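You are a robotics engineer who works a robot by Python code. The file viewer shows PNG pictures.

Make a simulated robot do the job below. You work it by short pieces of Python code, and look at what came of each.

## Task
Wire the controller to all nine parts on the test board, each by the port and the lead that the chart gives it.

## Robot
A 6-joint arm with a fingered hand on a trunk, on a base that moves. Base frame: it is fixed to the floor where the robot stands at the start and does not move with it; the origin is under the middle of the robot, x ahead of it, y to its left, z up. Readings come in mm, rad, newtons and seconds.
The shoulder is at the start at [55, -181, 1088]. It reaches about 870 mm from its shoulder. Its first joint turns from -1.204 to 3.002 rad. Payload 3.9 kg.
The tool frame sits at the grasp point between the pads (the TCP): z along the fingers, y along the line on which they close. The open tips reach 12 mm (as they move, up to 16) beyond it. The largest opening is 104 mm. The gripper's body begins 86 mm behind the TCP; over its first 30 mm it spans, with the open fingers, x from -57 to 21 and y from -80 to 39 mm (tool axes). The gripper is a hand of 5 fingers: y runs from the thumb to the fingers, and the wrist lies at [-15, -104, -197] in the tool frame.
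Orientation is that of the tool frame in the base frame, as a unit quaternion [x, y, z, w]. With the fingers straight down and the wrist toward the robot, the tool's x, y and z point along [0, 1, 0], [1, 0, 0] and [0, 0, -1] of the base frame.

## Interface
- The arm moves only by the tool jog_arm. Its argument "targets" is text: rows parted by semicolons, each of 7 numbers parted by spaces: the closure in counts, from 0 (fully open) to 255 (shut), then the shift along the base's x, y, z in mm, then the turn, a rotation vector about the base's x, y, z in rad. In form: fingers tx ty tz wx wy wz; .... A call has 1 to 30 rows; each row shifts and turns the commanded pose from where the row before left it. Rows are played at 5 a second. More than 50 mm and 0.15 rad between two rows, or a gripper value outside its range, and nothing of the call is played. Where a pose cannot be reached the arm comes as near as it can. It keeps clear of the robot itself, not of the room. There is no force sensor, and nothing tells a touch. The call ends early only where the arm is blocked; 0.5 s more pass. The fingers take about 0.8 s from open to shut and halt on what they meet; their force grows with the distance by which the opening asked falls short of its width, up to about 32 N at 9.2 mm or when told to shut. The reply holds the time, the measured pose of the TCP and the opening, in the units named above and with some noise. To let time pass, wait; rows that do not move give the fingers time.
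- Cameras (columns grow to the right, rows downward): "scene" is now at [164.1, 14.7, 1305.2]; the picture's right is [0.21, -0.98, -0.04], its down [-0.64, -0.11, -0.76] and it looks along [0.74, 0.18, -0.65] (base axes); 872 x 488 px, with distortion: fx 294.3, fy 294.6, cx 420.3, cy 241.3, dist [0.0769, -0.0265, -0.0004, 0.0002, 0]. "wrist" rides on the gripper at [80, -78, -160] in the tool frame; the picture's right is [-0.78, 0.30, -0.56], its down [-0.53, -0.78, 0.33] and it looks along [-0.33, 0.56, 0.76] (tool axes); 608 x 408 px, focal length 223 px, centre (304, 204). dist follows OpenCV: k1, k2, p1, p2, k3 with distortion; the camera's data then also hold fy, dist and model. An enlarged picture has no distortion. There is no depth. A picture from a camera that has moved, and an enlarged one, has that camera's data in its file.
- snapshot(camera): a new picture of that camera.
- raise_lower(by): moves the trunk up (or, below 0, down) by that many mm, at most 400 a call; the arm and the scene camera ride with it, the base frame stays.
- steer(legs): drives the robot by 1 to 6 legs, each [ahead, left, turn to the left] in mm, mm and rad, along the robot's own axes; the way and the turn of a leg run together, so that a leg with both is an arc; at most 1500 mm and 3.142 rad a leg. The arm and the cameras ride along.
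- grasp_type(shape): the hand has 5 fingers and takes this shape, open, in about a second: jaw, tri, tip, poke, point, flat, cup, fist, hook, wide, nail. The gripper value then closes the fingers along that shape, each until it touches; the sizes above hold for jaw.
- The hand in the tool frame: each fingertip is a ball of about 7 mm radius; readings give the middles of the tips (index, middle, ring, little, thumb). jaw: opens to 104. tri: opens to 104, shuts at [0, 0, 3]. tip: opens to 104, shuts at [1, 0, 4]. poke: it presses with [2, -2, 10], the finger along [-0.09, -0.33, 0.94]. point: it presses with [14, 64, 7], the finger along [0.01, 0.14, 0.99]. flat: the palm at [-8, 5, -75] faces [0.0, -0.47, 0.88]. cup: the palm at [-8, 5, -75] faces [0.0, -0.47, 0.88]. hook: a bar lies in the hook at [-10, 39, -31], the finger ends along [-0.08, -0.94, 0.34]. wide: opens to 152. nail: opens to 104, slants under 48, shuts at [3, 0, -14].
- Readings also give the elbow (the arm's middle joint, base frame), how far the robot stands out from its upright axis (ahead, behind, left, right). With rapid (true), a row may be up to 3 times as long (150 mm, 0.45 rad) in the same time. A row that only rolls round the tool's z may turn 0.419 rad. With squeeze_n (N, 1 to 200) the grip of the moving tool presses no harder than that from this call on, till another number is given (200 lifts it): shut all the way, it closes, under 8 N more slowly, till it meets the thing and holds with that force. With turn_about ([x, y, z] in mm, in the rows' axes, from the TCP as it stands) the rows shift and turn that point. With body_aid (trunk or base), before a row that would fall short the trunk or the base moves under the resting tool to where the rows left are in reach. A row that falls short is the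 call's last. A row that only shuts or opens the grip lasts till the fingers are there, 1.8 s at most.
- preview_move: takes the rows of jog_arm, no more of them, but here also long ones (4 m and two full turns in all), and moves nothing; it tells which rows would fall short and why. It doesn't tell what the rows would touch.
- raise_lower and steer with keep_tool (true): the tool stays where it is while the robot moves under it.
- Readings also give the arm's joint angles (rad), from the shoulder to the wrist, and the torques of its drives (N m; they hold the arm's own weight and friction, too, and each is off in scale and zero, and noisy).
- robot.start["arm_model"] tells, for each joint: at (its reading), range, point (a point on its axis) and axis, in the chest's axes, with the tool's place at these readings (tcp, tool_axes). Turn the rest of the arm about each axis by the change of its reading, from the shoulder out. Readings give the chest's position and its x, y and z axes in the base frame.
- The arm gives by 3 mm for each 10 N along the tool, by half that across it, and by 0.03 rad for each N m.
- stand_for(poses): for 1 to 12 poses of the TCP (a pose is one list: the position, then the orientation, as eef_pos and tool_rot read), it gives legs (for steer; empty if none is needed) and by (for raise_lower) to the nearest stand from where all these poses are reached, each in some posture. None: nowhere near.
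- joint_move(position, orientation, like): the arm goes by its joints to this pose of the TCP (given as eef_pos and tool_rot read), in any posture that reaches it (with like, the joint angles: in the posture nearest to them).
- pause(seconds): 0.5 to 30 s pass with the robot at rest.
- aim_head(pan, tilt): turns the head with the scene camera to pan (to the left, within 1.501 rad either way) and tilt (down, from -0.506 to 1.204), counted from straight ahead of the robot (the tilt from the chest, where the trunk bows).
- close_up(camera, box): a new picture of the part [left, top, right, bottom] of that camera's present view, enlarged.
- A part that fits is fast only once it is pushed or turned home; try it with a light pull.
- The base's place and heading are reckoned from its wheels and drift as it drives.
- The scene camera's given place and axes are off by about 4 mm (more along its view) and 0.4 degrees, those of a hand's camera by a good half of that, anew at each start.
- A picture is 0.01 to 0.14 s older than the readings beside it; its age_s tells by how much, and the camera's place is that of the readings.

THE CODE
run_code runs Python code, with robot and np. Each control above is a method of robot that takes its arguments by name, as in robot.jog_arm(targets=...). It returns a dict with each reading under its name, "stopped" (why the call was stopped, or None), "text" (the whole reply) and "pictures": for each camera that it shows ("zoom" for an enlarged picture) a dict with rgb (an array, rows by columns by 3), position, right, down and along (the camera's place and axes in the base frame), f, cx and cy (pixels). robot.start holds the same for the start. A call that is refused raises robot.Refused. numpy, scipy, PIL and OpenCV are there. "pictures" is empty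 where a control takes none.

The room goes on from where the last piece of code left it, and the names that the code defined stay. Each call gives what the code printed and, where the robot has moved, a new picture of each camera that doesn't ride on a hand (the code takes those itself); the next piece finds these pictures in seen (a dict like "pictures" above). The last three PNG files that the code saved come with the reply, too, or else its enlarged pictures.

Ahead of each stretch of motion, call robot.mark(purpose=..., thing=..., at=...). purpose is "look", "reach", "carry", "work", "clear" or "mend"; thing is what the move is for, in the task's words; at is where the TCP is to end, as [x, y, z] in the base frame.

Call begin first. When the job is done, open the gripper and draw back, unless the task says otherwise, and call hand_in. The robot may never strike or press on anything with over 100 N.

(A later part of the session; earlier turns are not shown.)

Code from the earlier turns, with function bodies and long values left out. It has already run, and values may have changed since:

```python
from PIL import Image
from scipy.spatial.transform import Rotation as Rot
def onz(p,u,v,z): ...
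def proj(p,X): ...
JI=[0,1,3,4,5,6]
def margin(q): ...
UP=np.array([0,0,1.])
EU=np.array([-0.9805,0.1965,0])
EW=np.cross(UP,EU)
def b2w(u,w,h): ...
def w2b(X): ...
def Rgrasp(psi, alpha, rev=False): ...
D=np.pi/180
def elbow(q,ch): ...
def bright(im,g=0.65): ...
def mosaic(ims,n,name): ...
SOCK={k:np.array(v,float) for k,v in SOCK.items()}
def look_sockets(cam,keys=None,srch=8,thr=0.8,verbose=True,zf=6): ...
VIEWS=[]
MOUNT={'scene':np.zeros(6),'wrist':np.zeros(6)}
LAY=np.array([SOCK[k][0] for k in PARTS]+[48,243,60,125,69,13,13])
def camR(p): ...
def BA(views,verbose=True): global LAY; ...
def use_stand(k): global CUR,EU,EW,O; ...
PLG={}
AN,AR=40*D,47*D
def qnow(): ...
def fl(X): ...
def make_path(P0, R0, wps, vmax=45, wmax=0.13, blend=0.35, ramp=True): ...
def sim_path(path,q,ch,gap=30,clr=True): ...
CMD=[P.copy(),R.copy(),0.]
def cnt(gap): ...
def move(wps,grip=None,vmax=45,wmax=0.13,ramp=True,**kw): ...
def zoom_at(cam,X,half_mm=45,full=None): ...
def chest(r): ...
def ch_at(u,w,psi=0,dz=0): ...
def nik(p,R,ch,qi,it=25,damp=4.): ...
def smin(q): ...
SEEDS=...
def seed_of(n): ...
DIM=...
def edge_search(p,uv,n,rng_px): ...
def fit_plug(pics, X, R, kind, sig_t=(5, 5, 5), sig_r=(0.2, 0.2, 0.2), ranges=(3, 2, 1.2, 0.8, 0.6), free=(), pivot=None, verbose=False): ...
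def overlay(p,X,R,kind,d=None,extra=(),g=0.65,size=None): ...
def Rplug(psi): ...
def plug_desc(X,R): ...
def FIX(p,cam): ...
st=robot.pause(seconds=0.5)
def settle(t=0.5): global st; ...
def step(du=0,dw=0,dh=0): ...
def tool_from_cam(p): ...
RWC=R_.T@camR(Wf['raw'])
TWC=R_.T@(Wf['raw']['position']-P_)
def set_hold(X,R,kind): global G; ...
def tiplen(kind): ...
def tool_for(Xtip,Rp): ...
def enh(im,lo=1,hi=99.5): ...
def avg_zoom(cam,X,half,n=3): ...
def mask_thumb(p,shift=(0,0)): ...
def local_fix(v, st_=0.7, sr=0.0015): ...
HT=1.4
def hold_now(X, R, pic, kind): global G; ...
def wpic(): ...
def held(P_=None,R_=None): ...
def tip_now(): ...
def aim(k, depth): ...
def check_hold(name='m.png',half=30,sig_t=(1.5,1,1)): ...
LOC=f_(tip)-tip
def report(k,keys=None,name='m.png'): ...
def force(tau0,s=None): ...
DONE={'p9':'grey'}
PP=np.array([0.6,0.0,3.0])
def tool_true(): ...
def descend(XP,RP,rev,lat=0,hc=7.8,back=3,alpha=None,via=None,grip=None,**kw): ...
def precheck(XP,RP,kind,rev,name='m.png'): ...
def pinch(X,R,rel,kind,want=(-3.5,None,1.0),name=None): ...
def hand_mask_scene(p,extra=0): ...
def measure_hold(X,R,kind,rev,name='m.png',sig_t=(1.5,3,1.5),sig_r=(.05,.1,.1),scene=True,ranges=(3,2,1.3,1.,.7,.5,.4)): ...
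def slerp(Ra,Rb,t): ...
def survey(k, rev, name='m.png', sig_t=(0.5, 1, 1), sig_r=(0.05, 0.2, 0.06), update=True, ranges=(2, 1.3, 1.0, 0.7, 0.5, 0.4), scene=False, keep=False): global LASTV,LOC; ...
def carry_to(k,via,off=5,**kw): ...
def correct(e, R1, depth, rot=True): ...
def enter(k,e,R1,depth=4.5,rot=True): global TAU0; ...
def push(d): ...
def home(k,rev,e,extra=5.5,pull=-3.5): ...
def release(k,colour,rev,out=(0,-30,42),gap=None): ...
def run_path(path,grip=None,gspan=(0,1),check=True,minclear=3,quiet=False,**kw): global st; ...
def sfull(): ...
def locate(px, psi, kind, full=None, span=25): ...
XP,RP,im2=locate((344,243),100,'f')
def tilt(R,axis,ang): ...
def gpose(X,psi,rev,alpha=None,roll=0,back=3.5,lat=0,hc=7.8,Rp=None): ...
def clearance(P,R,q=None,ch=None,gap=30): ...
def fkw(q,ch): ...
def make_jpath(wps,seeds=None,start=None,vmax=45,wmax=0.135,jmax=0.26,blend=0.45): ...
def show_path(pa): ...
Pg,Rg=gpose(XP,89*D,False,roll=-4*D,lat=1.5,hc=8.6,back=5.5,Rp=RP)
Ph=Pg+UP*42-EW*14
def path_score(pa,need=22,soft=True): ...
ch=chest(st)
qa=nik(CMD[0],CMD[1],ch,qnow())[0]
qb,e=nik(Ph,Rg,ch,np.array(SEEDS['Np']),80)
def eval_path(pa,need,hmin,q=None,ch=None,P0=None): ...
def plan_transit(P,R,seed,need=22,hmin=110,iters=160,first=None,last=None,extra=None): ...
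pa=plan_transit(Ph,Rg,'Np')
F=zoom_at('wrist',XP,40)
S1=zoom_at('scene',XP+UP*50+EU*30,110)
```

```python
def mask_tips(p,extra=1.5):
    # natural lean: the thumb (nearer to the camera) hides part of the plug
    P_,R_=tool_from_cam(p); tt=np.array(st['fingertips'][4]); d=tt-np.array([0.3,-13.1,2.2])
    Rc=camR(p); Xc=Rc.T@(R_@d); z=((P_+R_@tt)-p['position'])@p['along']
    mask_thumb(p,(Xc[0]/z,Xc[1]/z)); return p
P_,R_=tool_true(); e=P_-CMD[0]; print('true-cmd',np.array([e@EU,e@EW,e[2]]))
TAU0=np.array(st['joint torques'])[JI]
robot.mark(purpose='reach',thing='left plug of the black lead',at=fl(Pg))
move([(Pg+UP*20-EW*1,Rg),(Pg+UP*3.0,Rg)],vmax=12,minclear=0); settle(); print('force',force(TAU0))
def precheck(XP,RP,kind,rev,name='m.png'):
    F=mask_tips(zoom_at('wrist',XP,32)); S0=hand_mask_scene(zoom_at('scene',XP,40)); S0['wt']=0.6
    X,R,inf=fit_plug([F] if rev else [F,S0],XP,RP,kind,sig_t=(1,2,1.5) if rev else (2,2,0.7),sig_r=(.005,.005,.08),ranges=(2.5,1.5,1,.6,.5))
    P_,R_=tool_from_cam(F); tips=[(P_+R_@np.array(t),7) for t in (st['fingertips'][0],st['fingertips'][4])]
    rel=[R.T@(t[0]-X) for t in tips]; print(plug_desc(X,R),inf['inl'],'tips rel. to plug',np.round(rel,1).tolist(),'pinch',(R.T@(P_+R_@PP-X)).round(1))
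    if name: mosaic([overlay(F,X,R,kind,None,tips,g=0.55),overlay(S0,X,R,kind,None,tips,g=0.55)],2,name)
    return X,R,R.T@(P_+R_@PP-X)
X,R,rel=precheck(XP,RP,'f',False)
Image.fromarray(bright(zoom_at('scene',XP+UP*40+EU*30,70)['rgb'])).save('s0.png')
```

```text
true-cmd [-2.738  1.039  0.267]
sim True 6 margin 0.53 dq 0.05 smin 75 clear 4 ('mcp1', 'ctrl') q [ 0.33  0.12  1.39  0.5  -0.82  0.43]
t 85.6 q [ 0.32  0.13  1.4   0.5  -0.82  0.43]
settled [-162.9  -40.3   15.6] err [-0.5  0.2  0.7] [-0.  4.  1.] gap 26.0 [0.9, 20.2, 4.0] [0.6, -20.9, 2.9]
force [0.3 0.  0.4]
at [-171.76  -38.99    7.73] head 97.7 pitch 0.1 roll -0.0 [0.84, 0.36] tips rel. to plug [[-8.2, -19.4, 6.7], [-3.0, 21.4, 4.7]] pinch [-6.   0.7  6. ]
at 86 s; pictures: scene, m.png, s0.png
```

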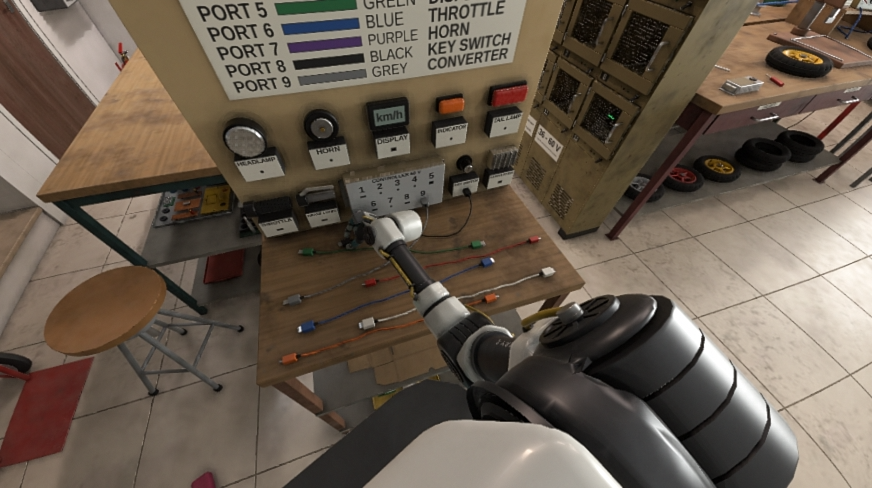

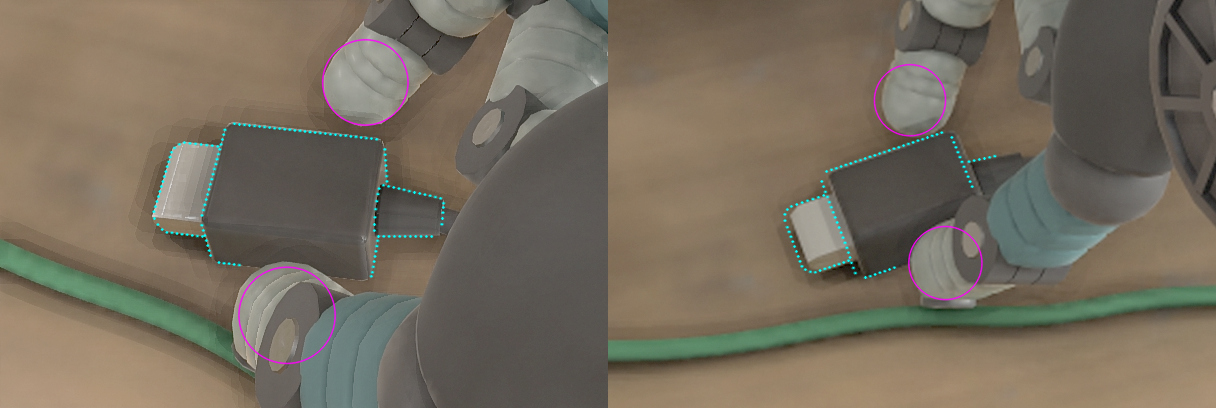

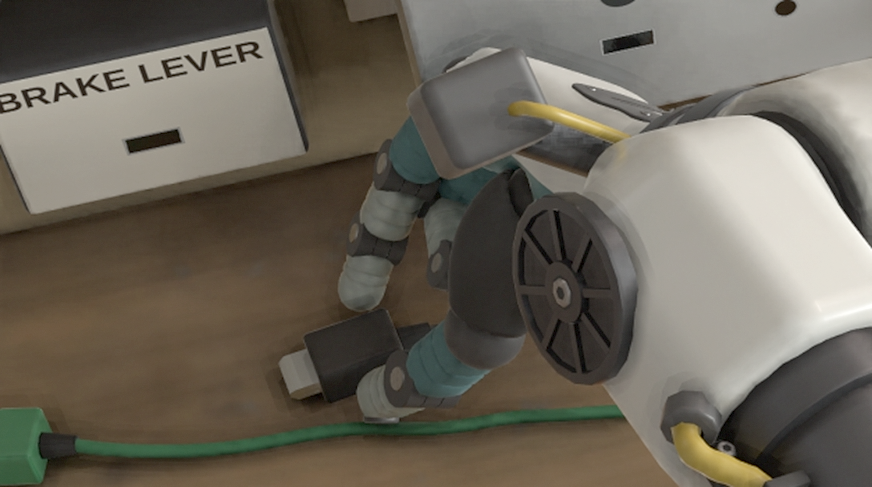

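```python
pinch(X,R,rel,'f',want=(-4,None,1.6))
P_,R_=tool_true(); Xe=X+R[:,1]*(R[:,1]@(P_+R_@PP-X))
X1,R1=measure_hold(Xe,R,'f',False,sig_r=(.08,.08,.15))
print('force',force(TAU0))
```

```text
settled [-164.3  -41.2   12. ] err [ 0.1 -0.5  1.5] [-0.  4.  1.] gap 16.8 [1.1, 13.5, 2.6] [2.3, -12.6, 2.3]
hold at [-171.11  -42.76   10.59] head 90.9 pitch 1.1 roll 1.1 [0.79, 0.5] [98, 81] in tool [ 3.6 -1.2  4.9]
force [ 0.1  1.5 -3.1]
at 89 s; pictures: scene, m.png
```

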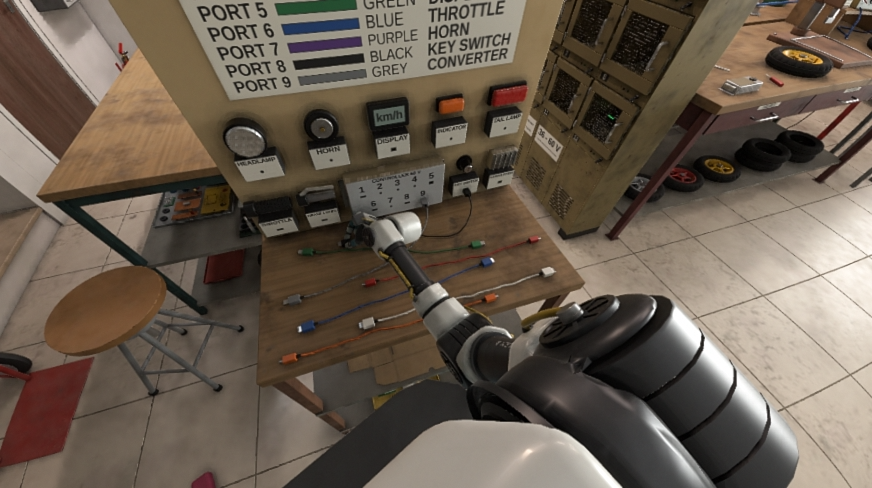

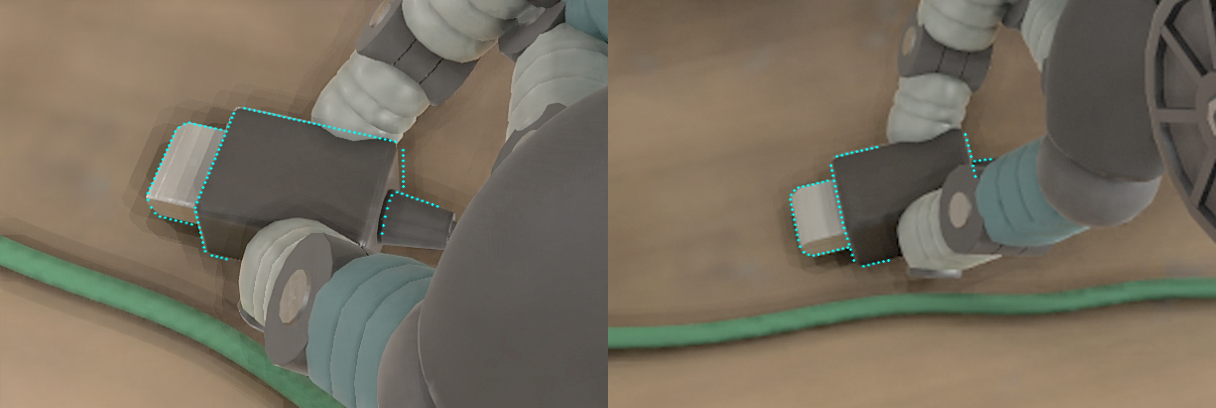

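```python
def tie(cam,near,nk=9,keep=False):
    # returns a function that corrects any picture of this standstill by the sockets in view
    keys=sorted([q for q in SOCK if q not in DONE],key=lambda q:np.linalg.norm(b2w(*SOCK[q])-near))[:nk]
    v=look_sockets(cam,keys=keys,srch=3,thr=0.92,verbose=False); f_,Rd,info=local_fix(v,1.0,0.002)
    if keep and len(v['obs'])>=3: v['stand']=CUR; VIEWS.append(v)
    d=f_(near)-near; print('tie',cam,list(v['obs']),'shift',np.array([d@EU,d@EW,d[2]]).round(1),None if info is None else round(info[1],2))
    def g(p):
        q=dict(p); q['position']=f_(p['position']); q['right'],q['down'],q['along']=Rd@p['right'],Rd@p['down'],Rd@p['along']; return q
    g.f=f_; g.Rd=Rd; g.n=len(v['obs']); g.v=v; return g
tw=tie('wrist',X1,keep=True); ts=tie('scene',X1,12,keep=True)
F=tw(mask_tips(avg_zoom('wrist',X1,26,3))); S0=ts(hand_mask_scene(avg_zoom('scene',X1,40,3)))
X2,R2,inf=fit_plug([F,S0],X1,R1,'f',sig_t=(2,2,3),sig_r=(.08,.08,.08),ranges=(2,1.3,1,.7,.5,.4)); print(plug_desc(X2,R2),inf['inl'])
X3,R3,inf=fit_plug([F,S0],X2,R2,'f',sig_t=(2,2,3),sig_r=(.08,.08,.08),ranges=(1.3,1,.7,.5,.4),free=('L','W','H','nl','nw','nh','ch','cl','r')); print(plug_desc(X3,R3),inf['inl'],{k:round(float(v),2) for k,v in inf['dim'].items()},inf['sd'].round(2))
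mosaic([overlay(F,X3,R3,'f',inf['dim'],g=0.5),overlay(S0,X3,R3,'f',inf['dim'],g=0.5)],2,'m.png')
```

```text
tie wrist ['thr', 'brake', 'p1', 'p6', 'p2', 'p7'] shift [ 0.5  1.4 -0.2] 0.18
tie scene ['thr', 'head', 'brake', 'horn', 'p1', 'p6', 'p2', 'p7', 'p3', 'p8', 'p4', 'p5'] shift [-0.4  0.1  0.4] 0.24
at [-171.64  -39.82    7.75] head 91.3 pitch 1.3 roll 0.5 [0.84, 0.95]
at [-171.82  -39.61    7.52] head 91.2 pitch 1.0 roll 1.6 [0.86, 0.91] {'L': 25.47, 'W': 18.22, 'H': 12.61, 'nl': 9.17, 'nw': 14.16, 'nh': 4.72, 'b0': 4.05, 'b1': 2.93, 'ch': 0.91, 'cl': 1.94, 'r': 0.28} [0.08 0.21 0.3  0.03 0.01 0.01 0.19 0.46 0.56 0.16 0.45 0.61 0.28 0.52 0.56]
at 89 s; pictures: m.png
```

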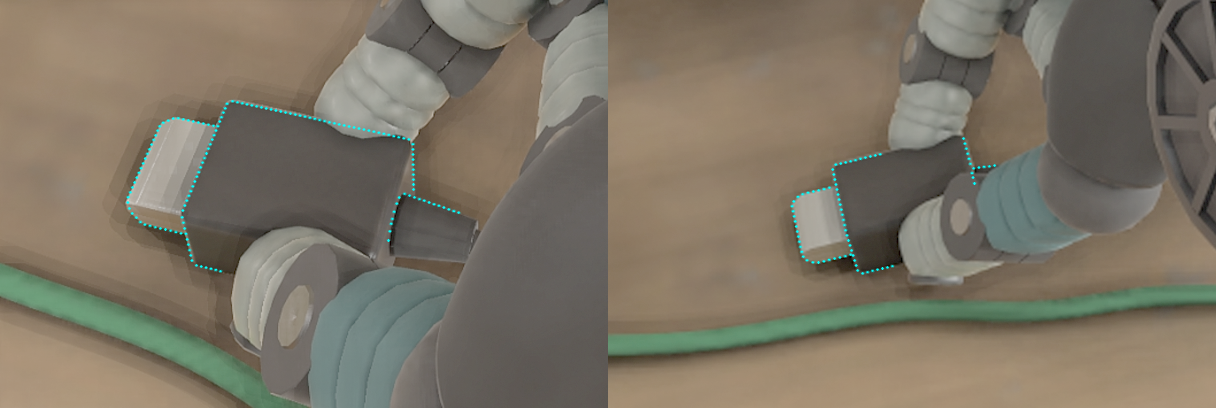

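```python
DIM['f'].update(L=25.9,W=18.4,H=13.1,nl=9.1,nw=14.1,nh=4.6,cl=1.9,ch=0.9); DIM['s'].update(L=25.9,nl=12,H=13.2)
def tool_from_cam(p):
    m=MOUNT['wrist']; R=camR(p)@(RWC@Rot.from_rotvec(m[3:]).as_matrix()).T; return p['position']-R@(TWC+RWC@m[:3]),R
hold_now(X2,R2,F,'f'); print(G['X'])
def survey(k,rev,name='m.png',sig_t=(0.5,0.7,0.7),sig_r=(.04,.15,.05),update=True,ranges=(2,1.3,1.,.7,.5,.4),scene=False,keep=False):
    global LOC
    c=b2w(*SOCK[k]); tw=tie('wrist',c,10,keep); X,R=held()
    F=tw(mask_tips(avg_zoom('wrist',X+(0 if rev else 6)*R[:,0],30,2))); X,R=held(*tool_from_cam(F)); pics=[F]
    if scene:
        ts=tie('scene',c,12,keep); S0=ts(hand_mask_scene(avg_zoom('scene',X+6*R[:,0],40,2))); pics.append(S0)
    if SOCK[k][1]-w2b(X)[1]<tiplen(G['kind'])+1:
        kind=G['kind']; old=DIM[kind]['nl']; DIM[kind]['nl']=max(2.2,min(old,SOCK[k][1]-w2b(X)[1]-DIM[kind]['L']/2)); cut=True
    else: cut=False
    try:
        X1,R1,inf=fit_plug(pics,X,R,G['kind'],sig_t=sig_t,sig_r=sig_r,ranges=ranges)
        ims=[overlay(p,X1,R1,G['kind'],g=0.55) for p in pics]
    finally:
        if cut: DIM[kind]['nl']=old
    tip=X1+R1[:,0]*tiplen(G['kind']); e=w2b(tip)-SOCK[k]
    print('slip',inf['x'][:3].round(1),(inf['x'][3:6]/D).round(1),inf['inl'],inf['n'],'|',plug_desc(X1,R1)); print('NOSE',e.round(2))
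    if update: hold_now(X1,R1,F,G['kind'])
    if name: mosaic(ims+([] if scene else [tw.v['pic']['rgb']]),2,name)
    return e,R1
robot.mark(purpose='carry',thing='black plug to port 8',at=fl(tool_for(b2w(*SOCK['p8']),Rplug(0))[0]))
carry_to('p8',[(step(4,-16,22),0.02),(b2w(-60,-85,72),0.6)])
e,R1=survey('p8',False,scene=True,keep=True)
```

```text
[2.662 0.093 7.683]
sim True 18 margin 0.32 dq 0.16 smin 75 clear 11 ('itip', 'pl_p9') q [ 0.4   0.    1.28 -0.92 -1.41  2.18]
t 92.5 q [ 0.4   0.01  1.26 -0.92 -1.4   2.19]
settled [ 22.4 -32.5  77.8] err [-0.9  1.4  0.1] [2. 3. 2.] gap 18.0 [1.6, 13.5, 3.5] [2.1, -15.3, 1.9]
tie wrist ['p6', 'p2', 'p7', 'p3', 'p4', 'p5'] shift [-0.1  0.5  1. ] 0.32
tie scene ['brake', 'horn', 'p2', 'disp', 'p3', 'p4', 'p5', 'ind'] shift [-0.4  0.3  0.3] 0.26
slip [1.4 0.5 0.1] [ 1.2 -1.4 -3.8] [0.82] [105] | at [ 22.35 -23.64  73.16] head -3.8 pitch 1.2 roll 1.1
NOSE [-0.17 -1.64  0.31]
at 93 s; pictures: scene, m.png
```

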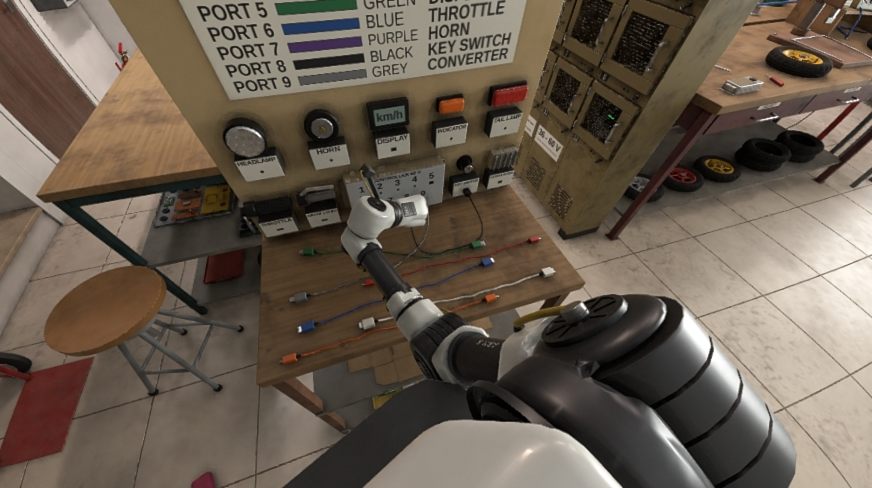

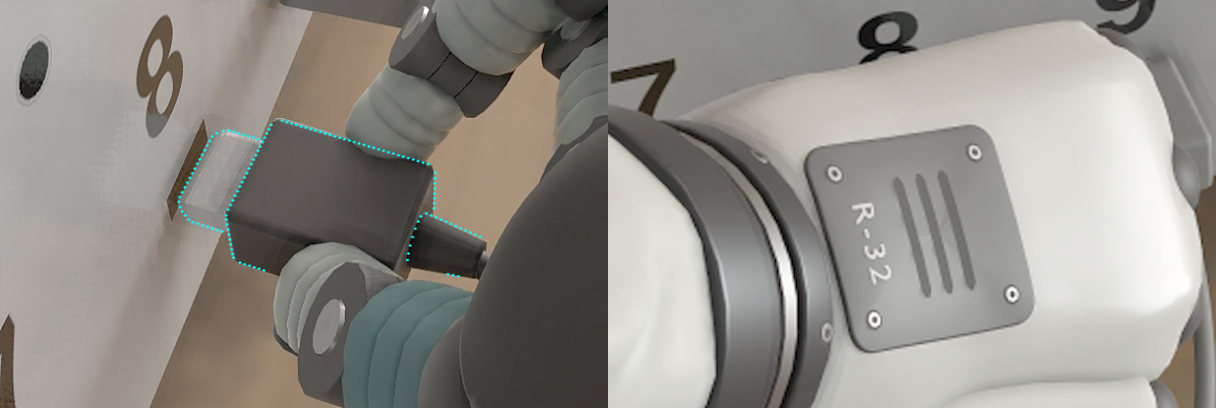

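```python
def enter(k,e,R1,depth=4.5,rot=True):
    global TAU0
    TAU0=np.array(st['joint torques'])[JI]
    d0=min(e[1]+2.5,-1.8); Pa,Ra=correct(e,R1,d0,rot)
    path=[(Pa,Ra)]+[(Pa+EW*(depth-d0)*t,Ra) for t in(0.15,0.42,0.72,1.0)]
    run_path(path,check=False,quiet=True); settle(); print('force',force(TAU0))
robot.mark(purpose='work',thing='black plug into port 8',at=fl(step(0,11,0)))
enter('p8',e,R1)
e,R1=survey('p8',False,sig_t=(1,0.7,0.7),update=False)
```

```text
settled [ 25.6 -28.   79. ] err [ 0.2 -0.3  1. ] [-2.  0.  1.] gap 16.5 [0.9, 12.7, 3.4] [2.1, -14.1, 2.1]
force [-0.   0.5  0.7]
tie wrist ['p6', 'p2', 'p7', 'p3', 'p4', 'p5'] shift [ 0.3 -0.1 -0.1] 0.21
slip [-0.6  0.4 -0.5] [ 0.3 -0.9 -0.2] [0.76] [95] | at [ 23.85 -19.4   72.78] head -0.2 pitch 1.1 roll 0.5
NOSE [-0.05  2.65 -0.12]
at 95 s; pictures: scene, m.png
```

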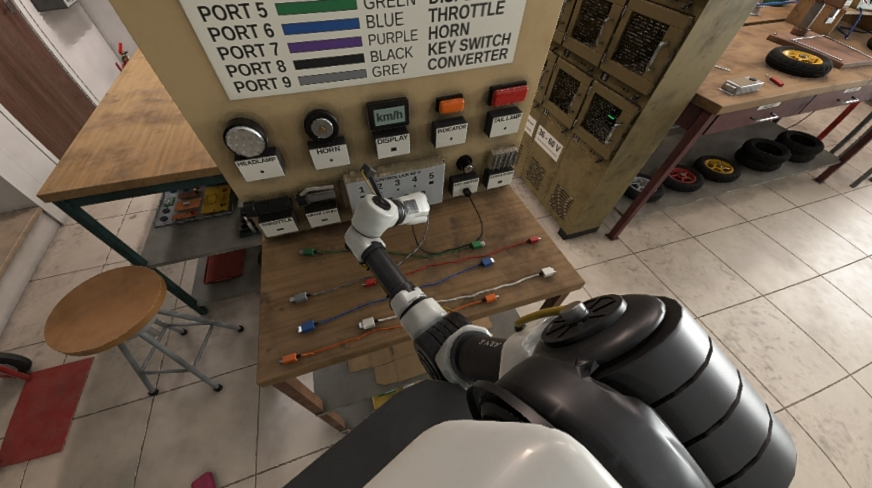

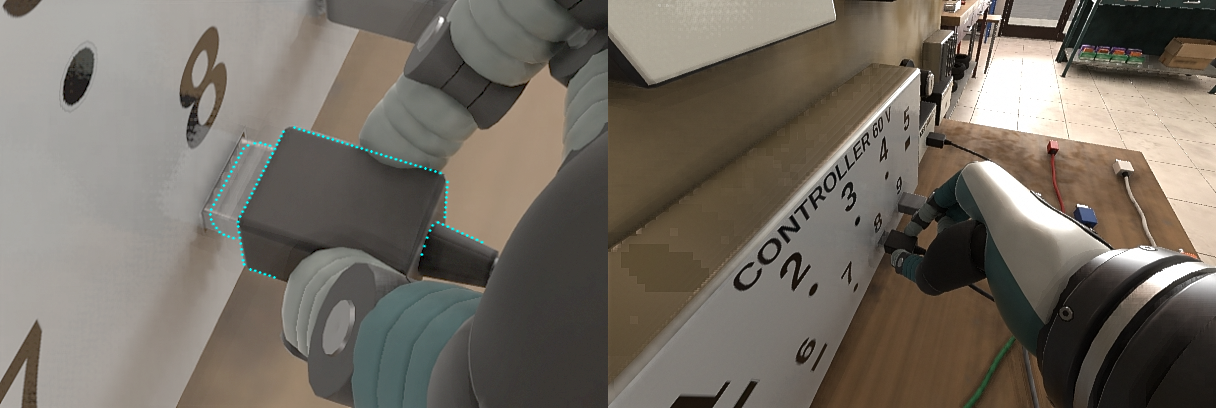

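```python
e2,ok=home('p8',False,e); print(ok)
if ok:
    im0=np.array(Image.open('m.png')); im1=release('p8','black',False)
    mosaic([im0[:,:608],im1],2,'m.png')
```

```text
settled [ 25.  -22.   80.5] err [-0.4 -6.3  2.5] [ 4. -2. -4.] gap 15.4 [0.9, 12.7, 3.4] [-0.3, -14.9, 1.3]
force [ 1.7 17.5 -1.4]
tie wrist ['p6', 'p2', 'p7', 'p3', 'p4', 'p5'] shift [1.  1.1 0.4] 0.28
slip [-0.7  0.4 -0.2] [0.4 4.9 0.3] [0.49] [92] | at [ 24.25 -14.56  74.67] head 0.1 pitch -5.2 roll 0.6
NOSE [ 0.2   7.4  -0.61]
NOT HOME
False
at 97 s; pictures: scene, 491_zoom.png, 494_zoom.png, 495_zoom.png
```

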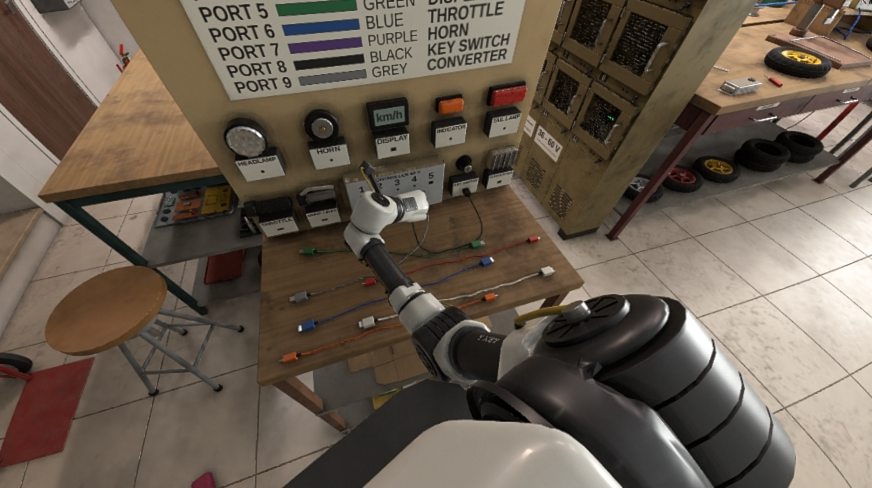

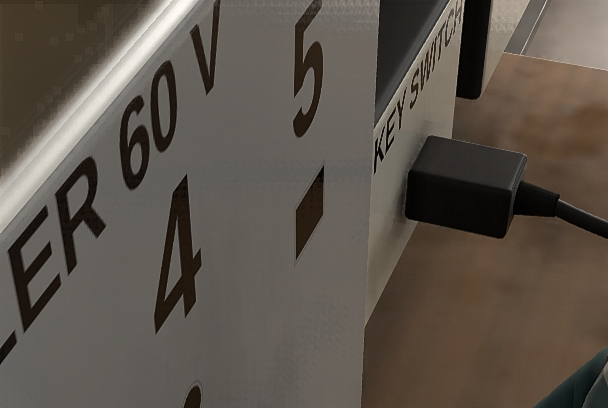

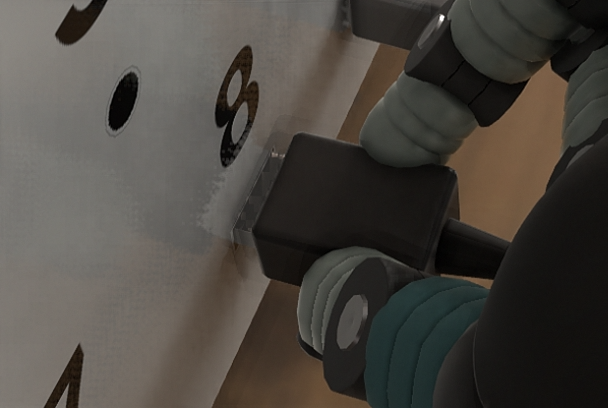

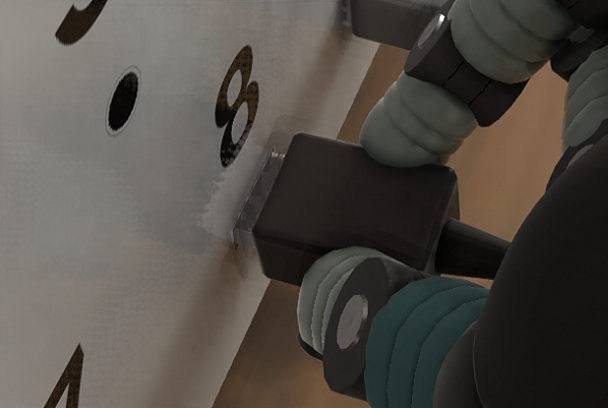

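```python
robot.mark(purpose='work',thing='black plug into port 8',at=fl(step(0,0,-2.4)))
run_path([(step(0,-0.5,-1.2),CMD[1]),(step(0,0,-2.4),CMD[1])],check=False,quiet=True); settle(); print('force',force(TAU0))
e,R1=survey('p8',False,sig_t=(2,0.7,0.7),update=False,ranges=(3,2,1.3,1,.7,.5,.4))
```

```text
settled [ 24.8 -19.9  77.3] err [-0.6 -4.2  1.7] [ 1.  2. -3.] gap 15.4 [0.9, 12.7, 3.4] [-0.3, -14.9, 1.3]
force [ 0.7 10.4 -2. ]
tie wrist ['p6', 'p2', 'p7', 'p3', 'p4', 'p5'] shift [0.8 0.8 0.7] 0.25
slip [-2.1  0.  -0.4] [-0.5  0.7  1.7] [0.77] [98] | at [ 24.75 -12.95  72.86] head 1.6 pitch -0.7 roll -0.3
NOSE [ 0.17  9.09 -0.7 ]
at 98 s; pictures: scene, m.png
```

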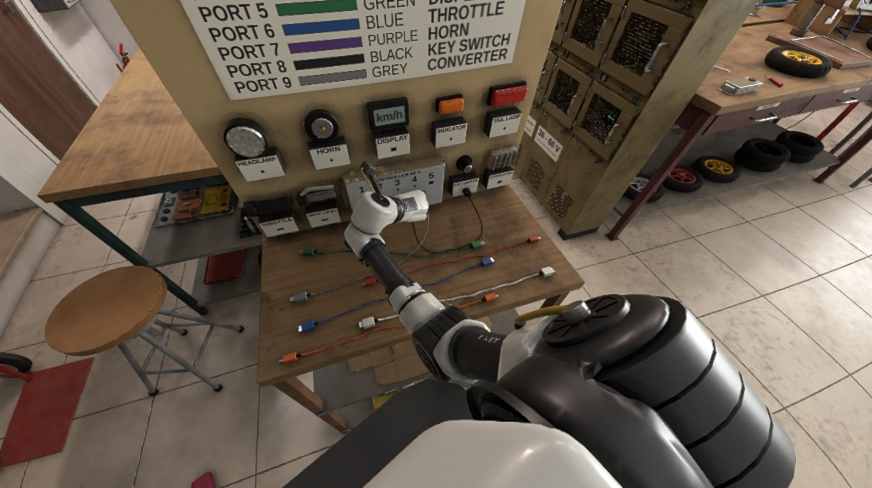

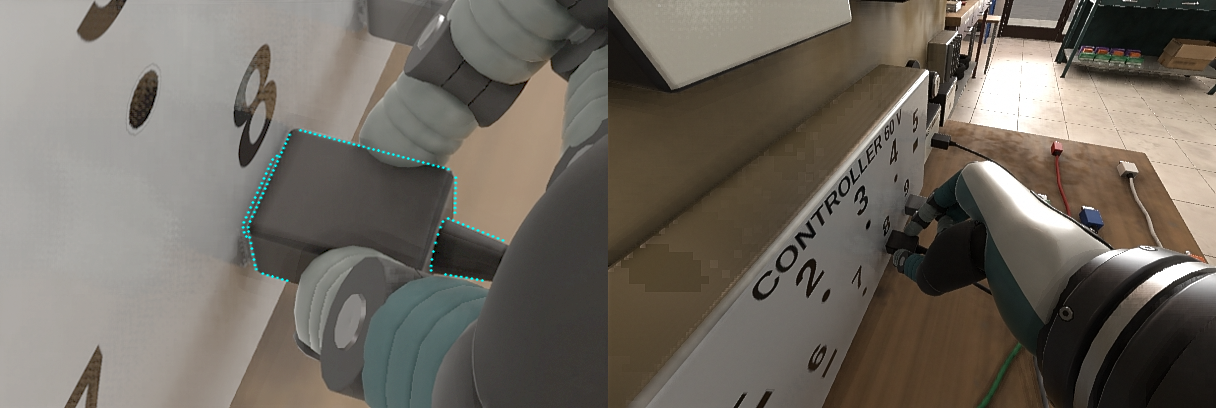

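```python
def push(d,dh=0,du=0):
    n=int(np.ceil(abs(d)/2.6)); run_path([(step(du*(i+1)/n,d*(i+1)/n,dh*(i+1)/n),CMD[1]) for i in range(n)],check=False,quiet=True); settle(); F=force(TAU0); print('force',F); return F
F=push(-7,1.2)
e,R1=survey('p8',False,sig_t=(2,0.7,0.7),update=False,ranges=(3,2,1.3,1,.7,.5,.4))
if e[1]>8.0 and F[1]<-1:
    im0=np.array(Image.open('m.png')); im1=release('p8','black',False)
    mosaic([im0[:,:608],im1],2,'m.png')
```

```text
settled [ 24.1 -22.1  76.3] err [-1.3  0.6 -0.5] [-2.  1.  2.] gap 17.3 [0.9, 12.7, 3.4] [2.7, -13.7, 1.6]
force [ 0.  -1.9 -0.8]
tie wrist ['p6', 'p2', 'p7', 'p3', 'p4', 'p5'] shift [ 0.1 -0.4  1.4] 0.32
slip [ 0.2 -0.  -0.1] [ 0.4 -1.7 -1.4] [0.84] [88] | at [ 24.08 -12.71  71.9 ] head -1.3 pitch 1.8 roll 0.6
NOSE [ 0.59  9.33 -0.71]
settled [ 23.8 -53.  118.7] err [-1.6 -0.3 -0.1] [-0.  1.  0.] gap 30.4 [0.1, 23.0, 4.3] [0.1, -23.6, 3.0]
at 103 s; pictures: scene, m.png
```

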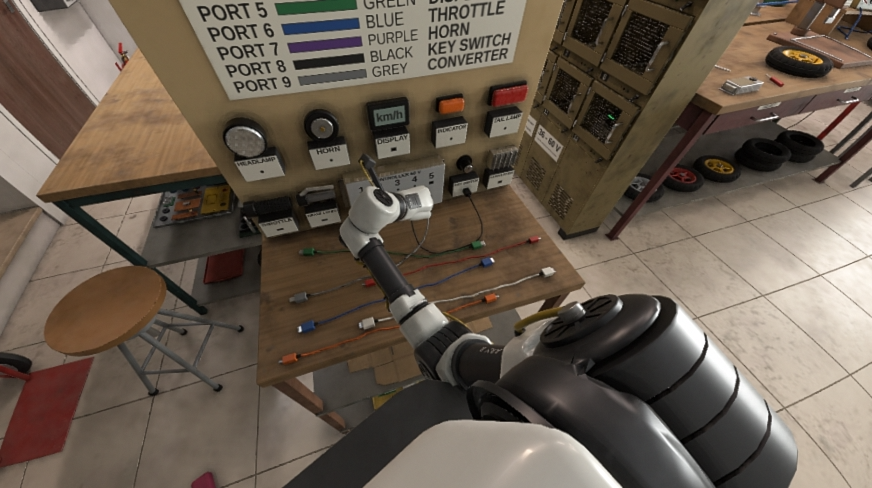

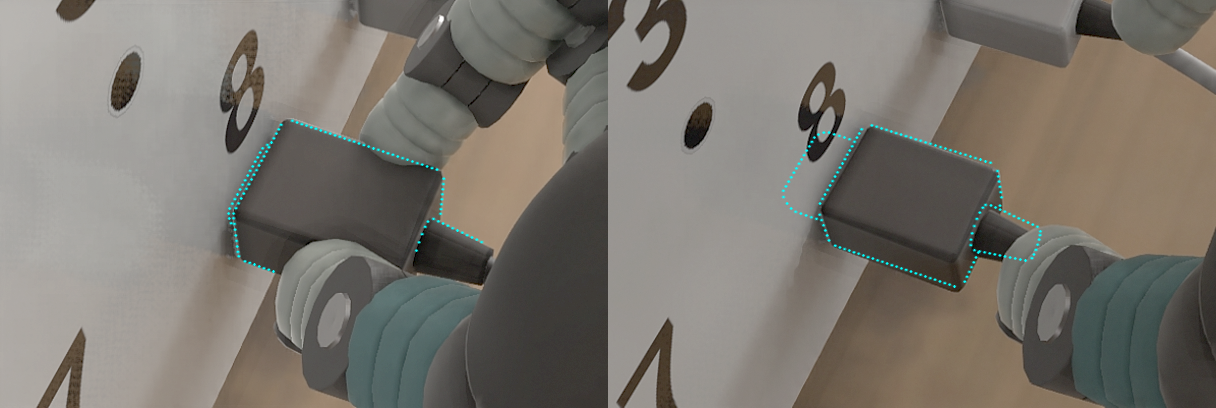

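```python
BA(VIEWS,verbose=False); use_stand(CUR); print(MOUNT['wrist']*[1,1,1,1e3,1e3,1e3],MOUNT['scene']*[1,1,1,1e3,1e3,1e3],LAY)
full=sfull()
XP,RP,im=locate((299,297),98,'s',full)
T0=FIX(robot.close_up(camera='scene',box=[395,195,555,300])['pictures']['zoom'],'scene')
Image.fromarray(bright(T0['rgb'])).save('m.png')
poses={}
for n in SOCK:
    c=SOCK[n]+[0,-19,4]; poses[n]=(b2w(*c),Rgrasp(0,AN)); poses[n+'*']=(b2w(*c),Rgrasp(0,AR,True))
for k,(t,b) in PLG.items():
    c=(t+b)/2
    if k[-1]=='L': poses[k]=(b2w(c[0]+5,c[1],12),Rgrasp(92*D,AN))
    else: poses[k+'*']=(b2w(c[0]-5,c[1],12),Rgrasp(-90*D,AR,True))
poses['greyL']=gpose(XP,98*D,False)
def quality(P,R,ch,seed):
    q,e=nik(P,R,ch,seed,40)
    if e>0.5 or margin(q)<0.0 or q[1]>1.3 or q[4]>0: return 0
    return 2 if margin(q)>0.12 and q[1]<1.05 and smin(q)>42 and elbow(q,ch)[2]>95 else 1
def smap(names,w,ps,dz=0,us=np.arange(-550,201,25)):
    print('w,psi',w,ps); print(' '*9+''.join('|' if u%100==0 else ' ' for u in us),us[0],us[-1])
    for n in names: print(n.ljust(9)+''.join('.-#'[quality(*poses[n],ch_at(u,w,ps*D,dz),seed_of(n))] for u in us))
for ps in (10,20,30):
    smap(['greyL','conv','blueR*','p6*','p6','blueL','thr','thr*','whiteR*','p1*','p1','whiteL','brake','brake*','greenL','greenR*','p5','disp'],-678,ps)
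```

```text
[-0.078  1.356 -3.545  2.329 -5.162 -0.739] [-2.111 -1.957 -1.593  1.536 -0.363  3.576] [-299.971 -149.956    0.008  149.958  299.872 -327.948 -211.935  211.921  327.909   47.963  246.069   63.187  129.143   73.154   11.957   11.915]
located at [-301.66 -181.15    8.1 ] head 92.1 pitch 0.0 roll -0.0 0.57
w,psi -678 10
           |   |   |   |   |   |   |   | -550 200
greyL    ##############--...............
conv     ...........-###################
blueR*   --####################--.......
p6*      ..--###################---.....
p6       ################----...........
blueL    --##########-..................
thr      ######----.....................
thr*     #############---...............
whiteR*  .--.--------##############-....
p1*      -####################---.......
p1       ##############----.............
whiteL   .....---#########-.............
brake    ###########----................
brake*   ##################---..........
greenL   #################----..........
greenR*  --#####################---.....
p5       ######################---......
disp     ##################---..........
w,psi -678 20
           |   |   |   |   |   |   |   | -550 200
greyL    ---#############---............
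conv     ..........-####################
blueR*   --------################--.....
p6*      .---#######################---.
p6       ####################----.......
blueL    ..--##########-................
thr      ###########--..................
thr*     #################-----.........
whiteR*  ....-..........--##########--..
p1*      --------#################---...
p1       ##################-----........
whiteL   ........--########-............
brake    ###############---.............
brake*   ######################----.....
greenL   ######################-........
greenR*  ---#######################---..
p5       ##########################----.
disp     ---###################----.....
w,psi -678 30
           |   |   |   |   |   |   |   | -550 200
greyL    ...---#############----........
conv     ..........------###############
blueR*   -..........--##############---.
p6*      --........---##################
p6       --#######################-.....
blueL    ......-#########-..............
thr      ##############-................
thr*     --####################-........
whiteR*  ..................-##########--
p1*      ............-#################-
p1       ..--####################--.....
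whiteL   ............########-..........
brake    ###################-...........
brake*   ...----####################-...
greenL   -----####################......
greenR*  .----...---###################-
p5       ..........-####################
disp     .........-#################----
at 103 s; pictures: m.png
```

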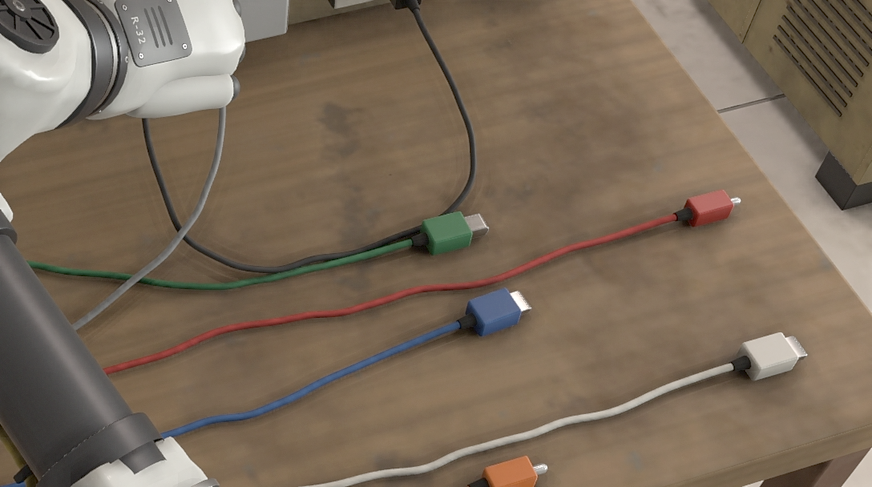

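```python
Xg,Rg_,im=locate(proj(full,b2w(183,-158,8)),-90,'s',full)
Wf=wpic(); print(proj(Wf,Xg))
F=zoom_at('wrist',Xg,60)
S0=zoom_at('scene',Xg,50)
mosaic([im,overlay(F,Xg,Rg_,'s',g=0.55),Wf['rgb'],bright(S0['rgb'][40:448,132:740],0.5)],2,'m.png')
```

```text
located at [ 180.11 -161.06    8.1 ] head -90.6 pitch -0.0 roll 0.0 0.68
[399.7   219.926]
at 103 s; pictures: m.png
```

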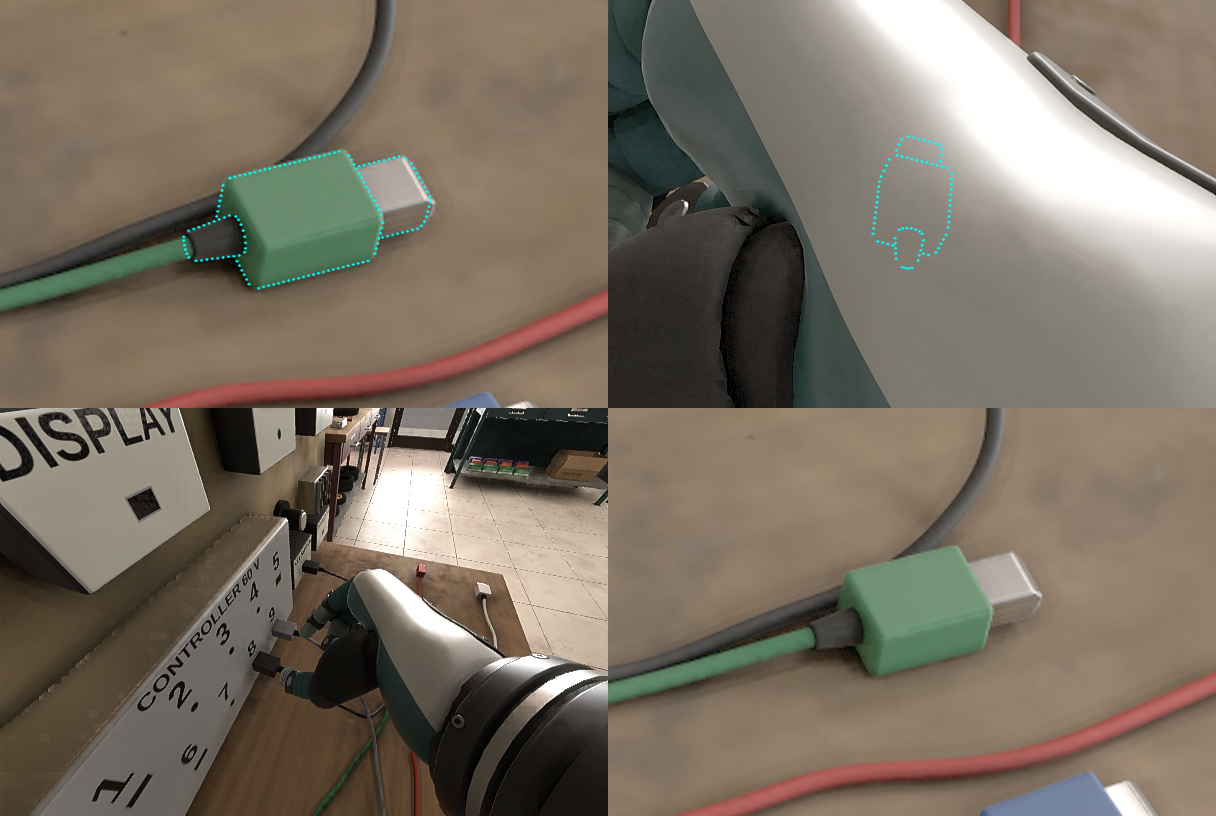

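```python
XP,RP=Xg,Rg_
print('black cord',[w2b(onz(zoom_at('scene',Xg,40),u+132,v+40,879+HT+2.5)).round() for u,v in [(150,225),(300,155),(345,115),(375,60),(382,10)]])
Pg,Rg=gpose(XP,-90.6*D,True,back=3.5,lat=0.5,hc=7.8)
Ph=Pg+RP[:,0]*26+UP*34
pa=plan_transit(Ph,Rg,'Rp',hmin=110); show_path(pa)
```

```text
black cord [array([ 151., -154.,    4.]), array([ 186., -147.,    4.]), array([ 199., -140.,    4.]), array([ 210., -129.,    4.]), array([ 217., -117.,    4.])]
transit rows 16 penalty 0.0 [  78.2  -82.8  118.5    0.3  151.8 -113.6  120.     0.7]
ok True n 16 dq 0.15 margin 0.4 (31.33276897318288, 'ttip', 'pl_p8') smin 93 j2max 0.41
[[  30.   51.   75.  100.  126.  151.  176.  197.]
 [ -55.  -67.  -80.  -92. -103. -117. -137. -157.]
 [ 119.  119.  119.  119.  119.  111.   83.   52.]
 [ -67.  -64.  -59.  -50.  -37.  -20.    2.   24.]
 [ -89.  -93. -101. -114. -132. -158. -194. -230.]
 [ 285.  274.  259.  242.  223.  195.  149.  105.]]
at 103 s; pictures: 542_zoom.png, 544_zoom.png, 546_zoom.png
```

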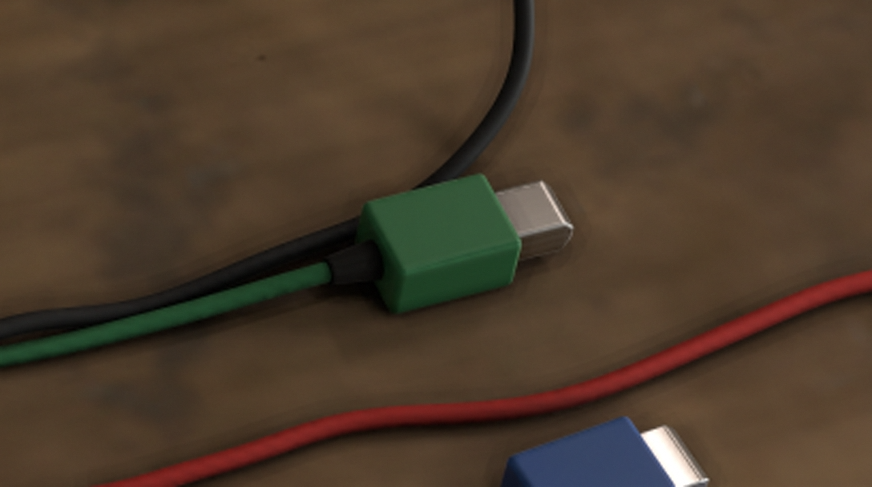

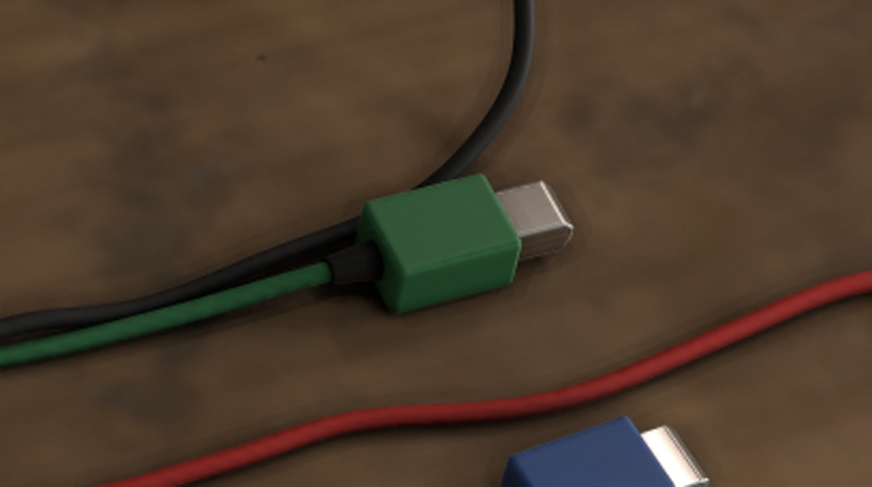

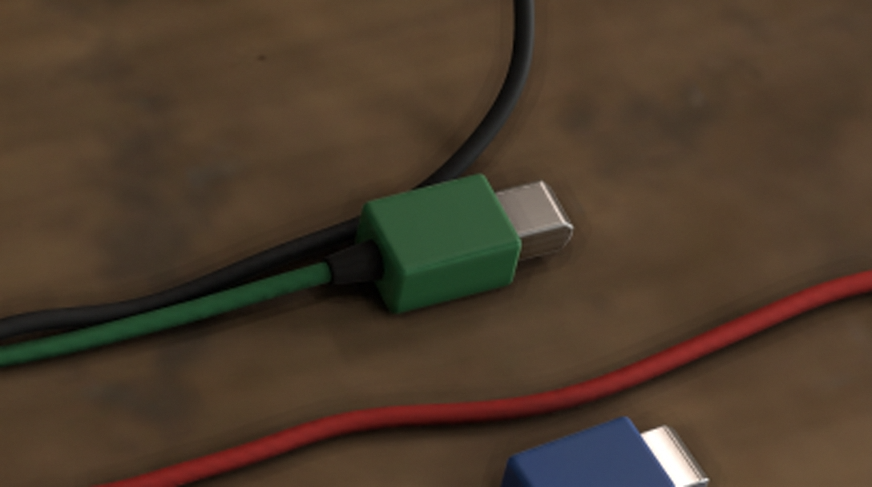

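```python
Ph=Pg+RP[:,0]*36+UP*24
pa=plan_transit(Ph,Rg,'Rp',hmin=110)
robot.mark(purpose='reach',thing='right plug of the green lead',at=fl(Pg))
run_path(pa,grip=cnt(26)); settle()
def hovercheck(XP,RP,kind,rev,name='m.png',scene=True,sig=3,nk=9):
    tw=tie('wrist',XP,nk); F=tw(mask_tips(zoom_at('wrist',XP,36))); pics=[F]
    if scene: ts=tie('scene',XP,12); S0=ts(hand_mask_scene(zoom_at('scene',XP,40))); pics.append(S0)
    X,R,inf=fit_plug(pics,XP,RP,kind,sig_t=(sig,sig,0.4),sig_r=(.005,.005,.08),ranges=(3,2,1.3,1,.6,.5))
    P_,R_=tool_from_cam(F); tips=[(P_+R_@np.array(t),7) for t in (st['fingertips'][0],st['fingertips'][4])]
    rel=R.T@(P_+R_@PP-X); e=P_-CMD[0]
    print(plug_desc(X,R),inf['inl'],'tips',np.round([R.T@(t[0]-X) for t in tips],1).tolist(),'pinch',rel.round(1),'true-cmd',np.array([e@EU,e@EW,e[2]]).round(1))
    if name: mosaic([overlay(p,X,R,kind,None,tips,g=0.55) for p in pics],2,name)
    return X,R,rel
X,R,rel=hovercheck(XP,RP,'s',True)
```

```text
transit rows 16 penalty 0.0 [  81.2  -82.8  118.5    0.3  159.  -113.7  120.     0.7]
sim True 16 margin 0.4 dq 0.15 smin 93 clear 31 ('ttip', 'pl_p8') q [-0.1   0.43  1.7  -0.53 -1.25  0.28]
t 107.1 q [-0.1   0.43  1.69 -0.54 -1.24  0.28]
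settled [ 210.8 -161.1   35.2] err [-0.  -0.2 -0.5] [-5. -1.  3.] gap 25.7 [-0.4, 20.5, 4.0] [0.6, -21.2, 2.8]
tie wrist ['tail'] shift [ 0.1 -0.2  0.2] 0.02
tie scene ['brake', 'p1', 'p6', 'p2', 'p7', 'p3', 'disp', 'p4', 'p5', 'ind', 'tail', 'conv'] shift [-0.   0.3  0.1] 0.24
at [ 178.54 -161.38    8.16] head -90.2 pitch -0.0 roll 0.0 [0.81] tips [[35.1, 22.1, 24.8], [33.3, -19.5, 24.7]] pinch [33.6  1.7 24.7] true-cmd [-0.5  1.  -0.4]
at 108 s; pictures: scene, m.png
```

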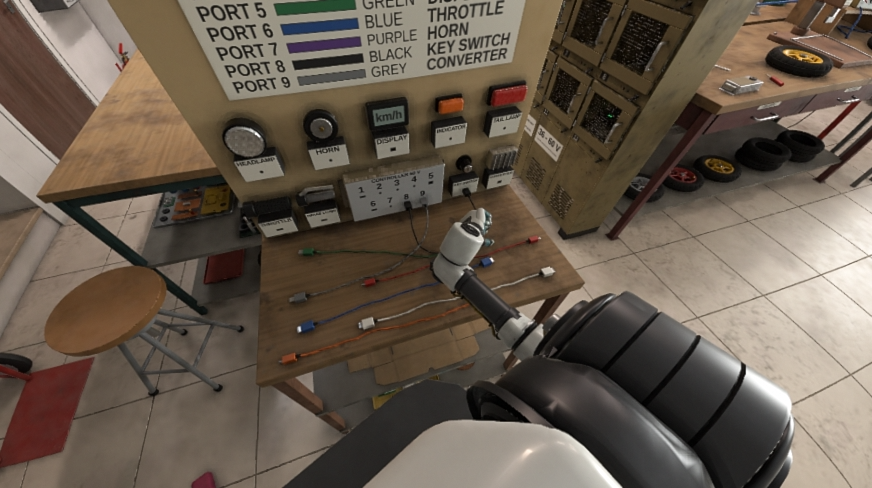

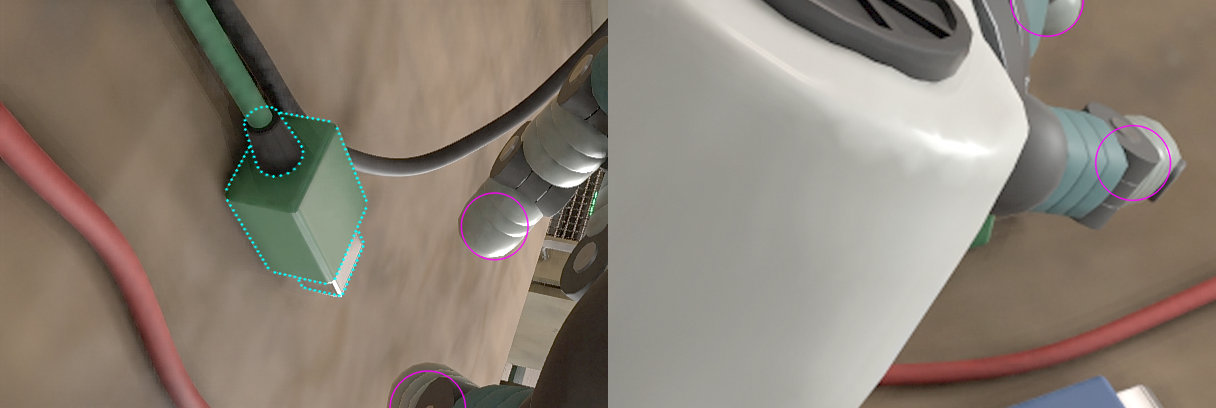

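```python
def rel_to(R,rel,want):
    return CMD[0]+R[:,0]*(want[0]-rel[0])+R[:,1]*(want[1]-rel[1])+UP*(want[2]-rel[2])
Xc=(X+XP)/2; rel=rel+R.T@(X-Xc); X=Xc
TAU0=np.array(st['joint torques'])[JI]
move([(rel_to(R,rel,(31,0.3,2.0)),CMD[1]),(rel_to(R,rel,(-3,0.3,1.6)),CMD[1])],vmax=11); settle(); print('force',force(TAU0))
X,R,rel=hovercheck(X,R,'s',True,sig=2)
```

```text
sim True 7 margin 0.69 dq 0.03 smin 92 clear 20 ('pip', 'table') q [-0.06  0.29  1.63 -0.67 -1.21  0.27]
t 109.9 q [-0.06  0.29  1.63 -0.66 -1.2   0.28]
settled [ 174.4 -163.    13.3] err [-0.6 -1.   0.7] [-5. -1.  3.] gap 25.5 [-0.4, 20.5, 4.0] [0.6, -21.2, 2.8]
force [-2.3 -1.4  0.8]
tie wrist ['p5', 'tail'] shift [0.4 0.6 0.6] 0.12
tie scene ['brake', 'p1', 'p6', 'p2', 'p7', 'p3', 'disp', 'p4', 'p5', 'ind', 'tail', 'conv'] shift [-0.   0.4 -0.1] 0.16
at [ 178.17 -162.52    7.46] head -83.5 pitch 0.0 roll 0.1 [0.3, 0.19] tips [[2.6, 20.7, 4.0], [-4.0, -20.5, 4.0]] pinch [-1.3  0.6  3.9] true-cmd [-0.  -0.1  1.2]
at 110 s; pictures: scene, m.png
```

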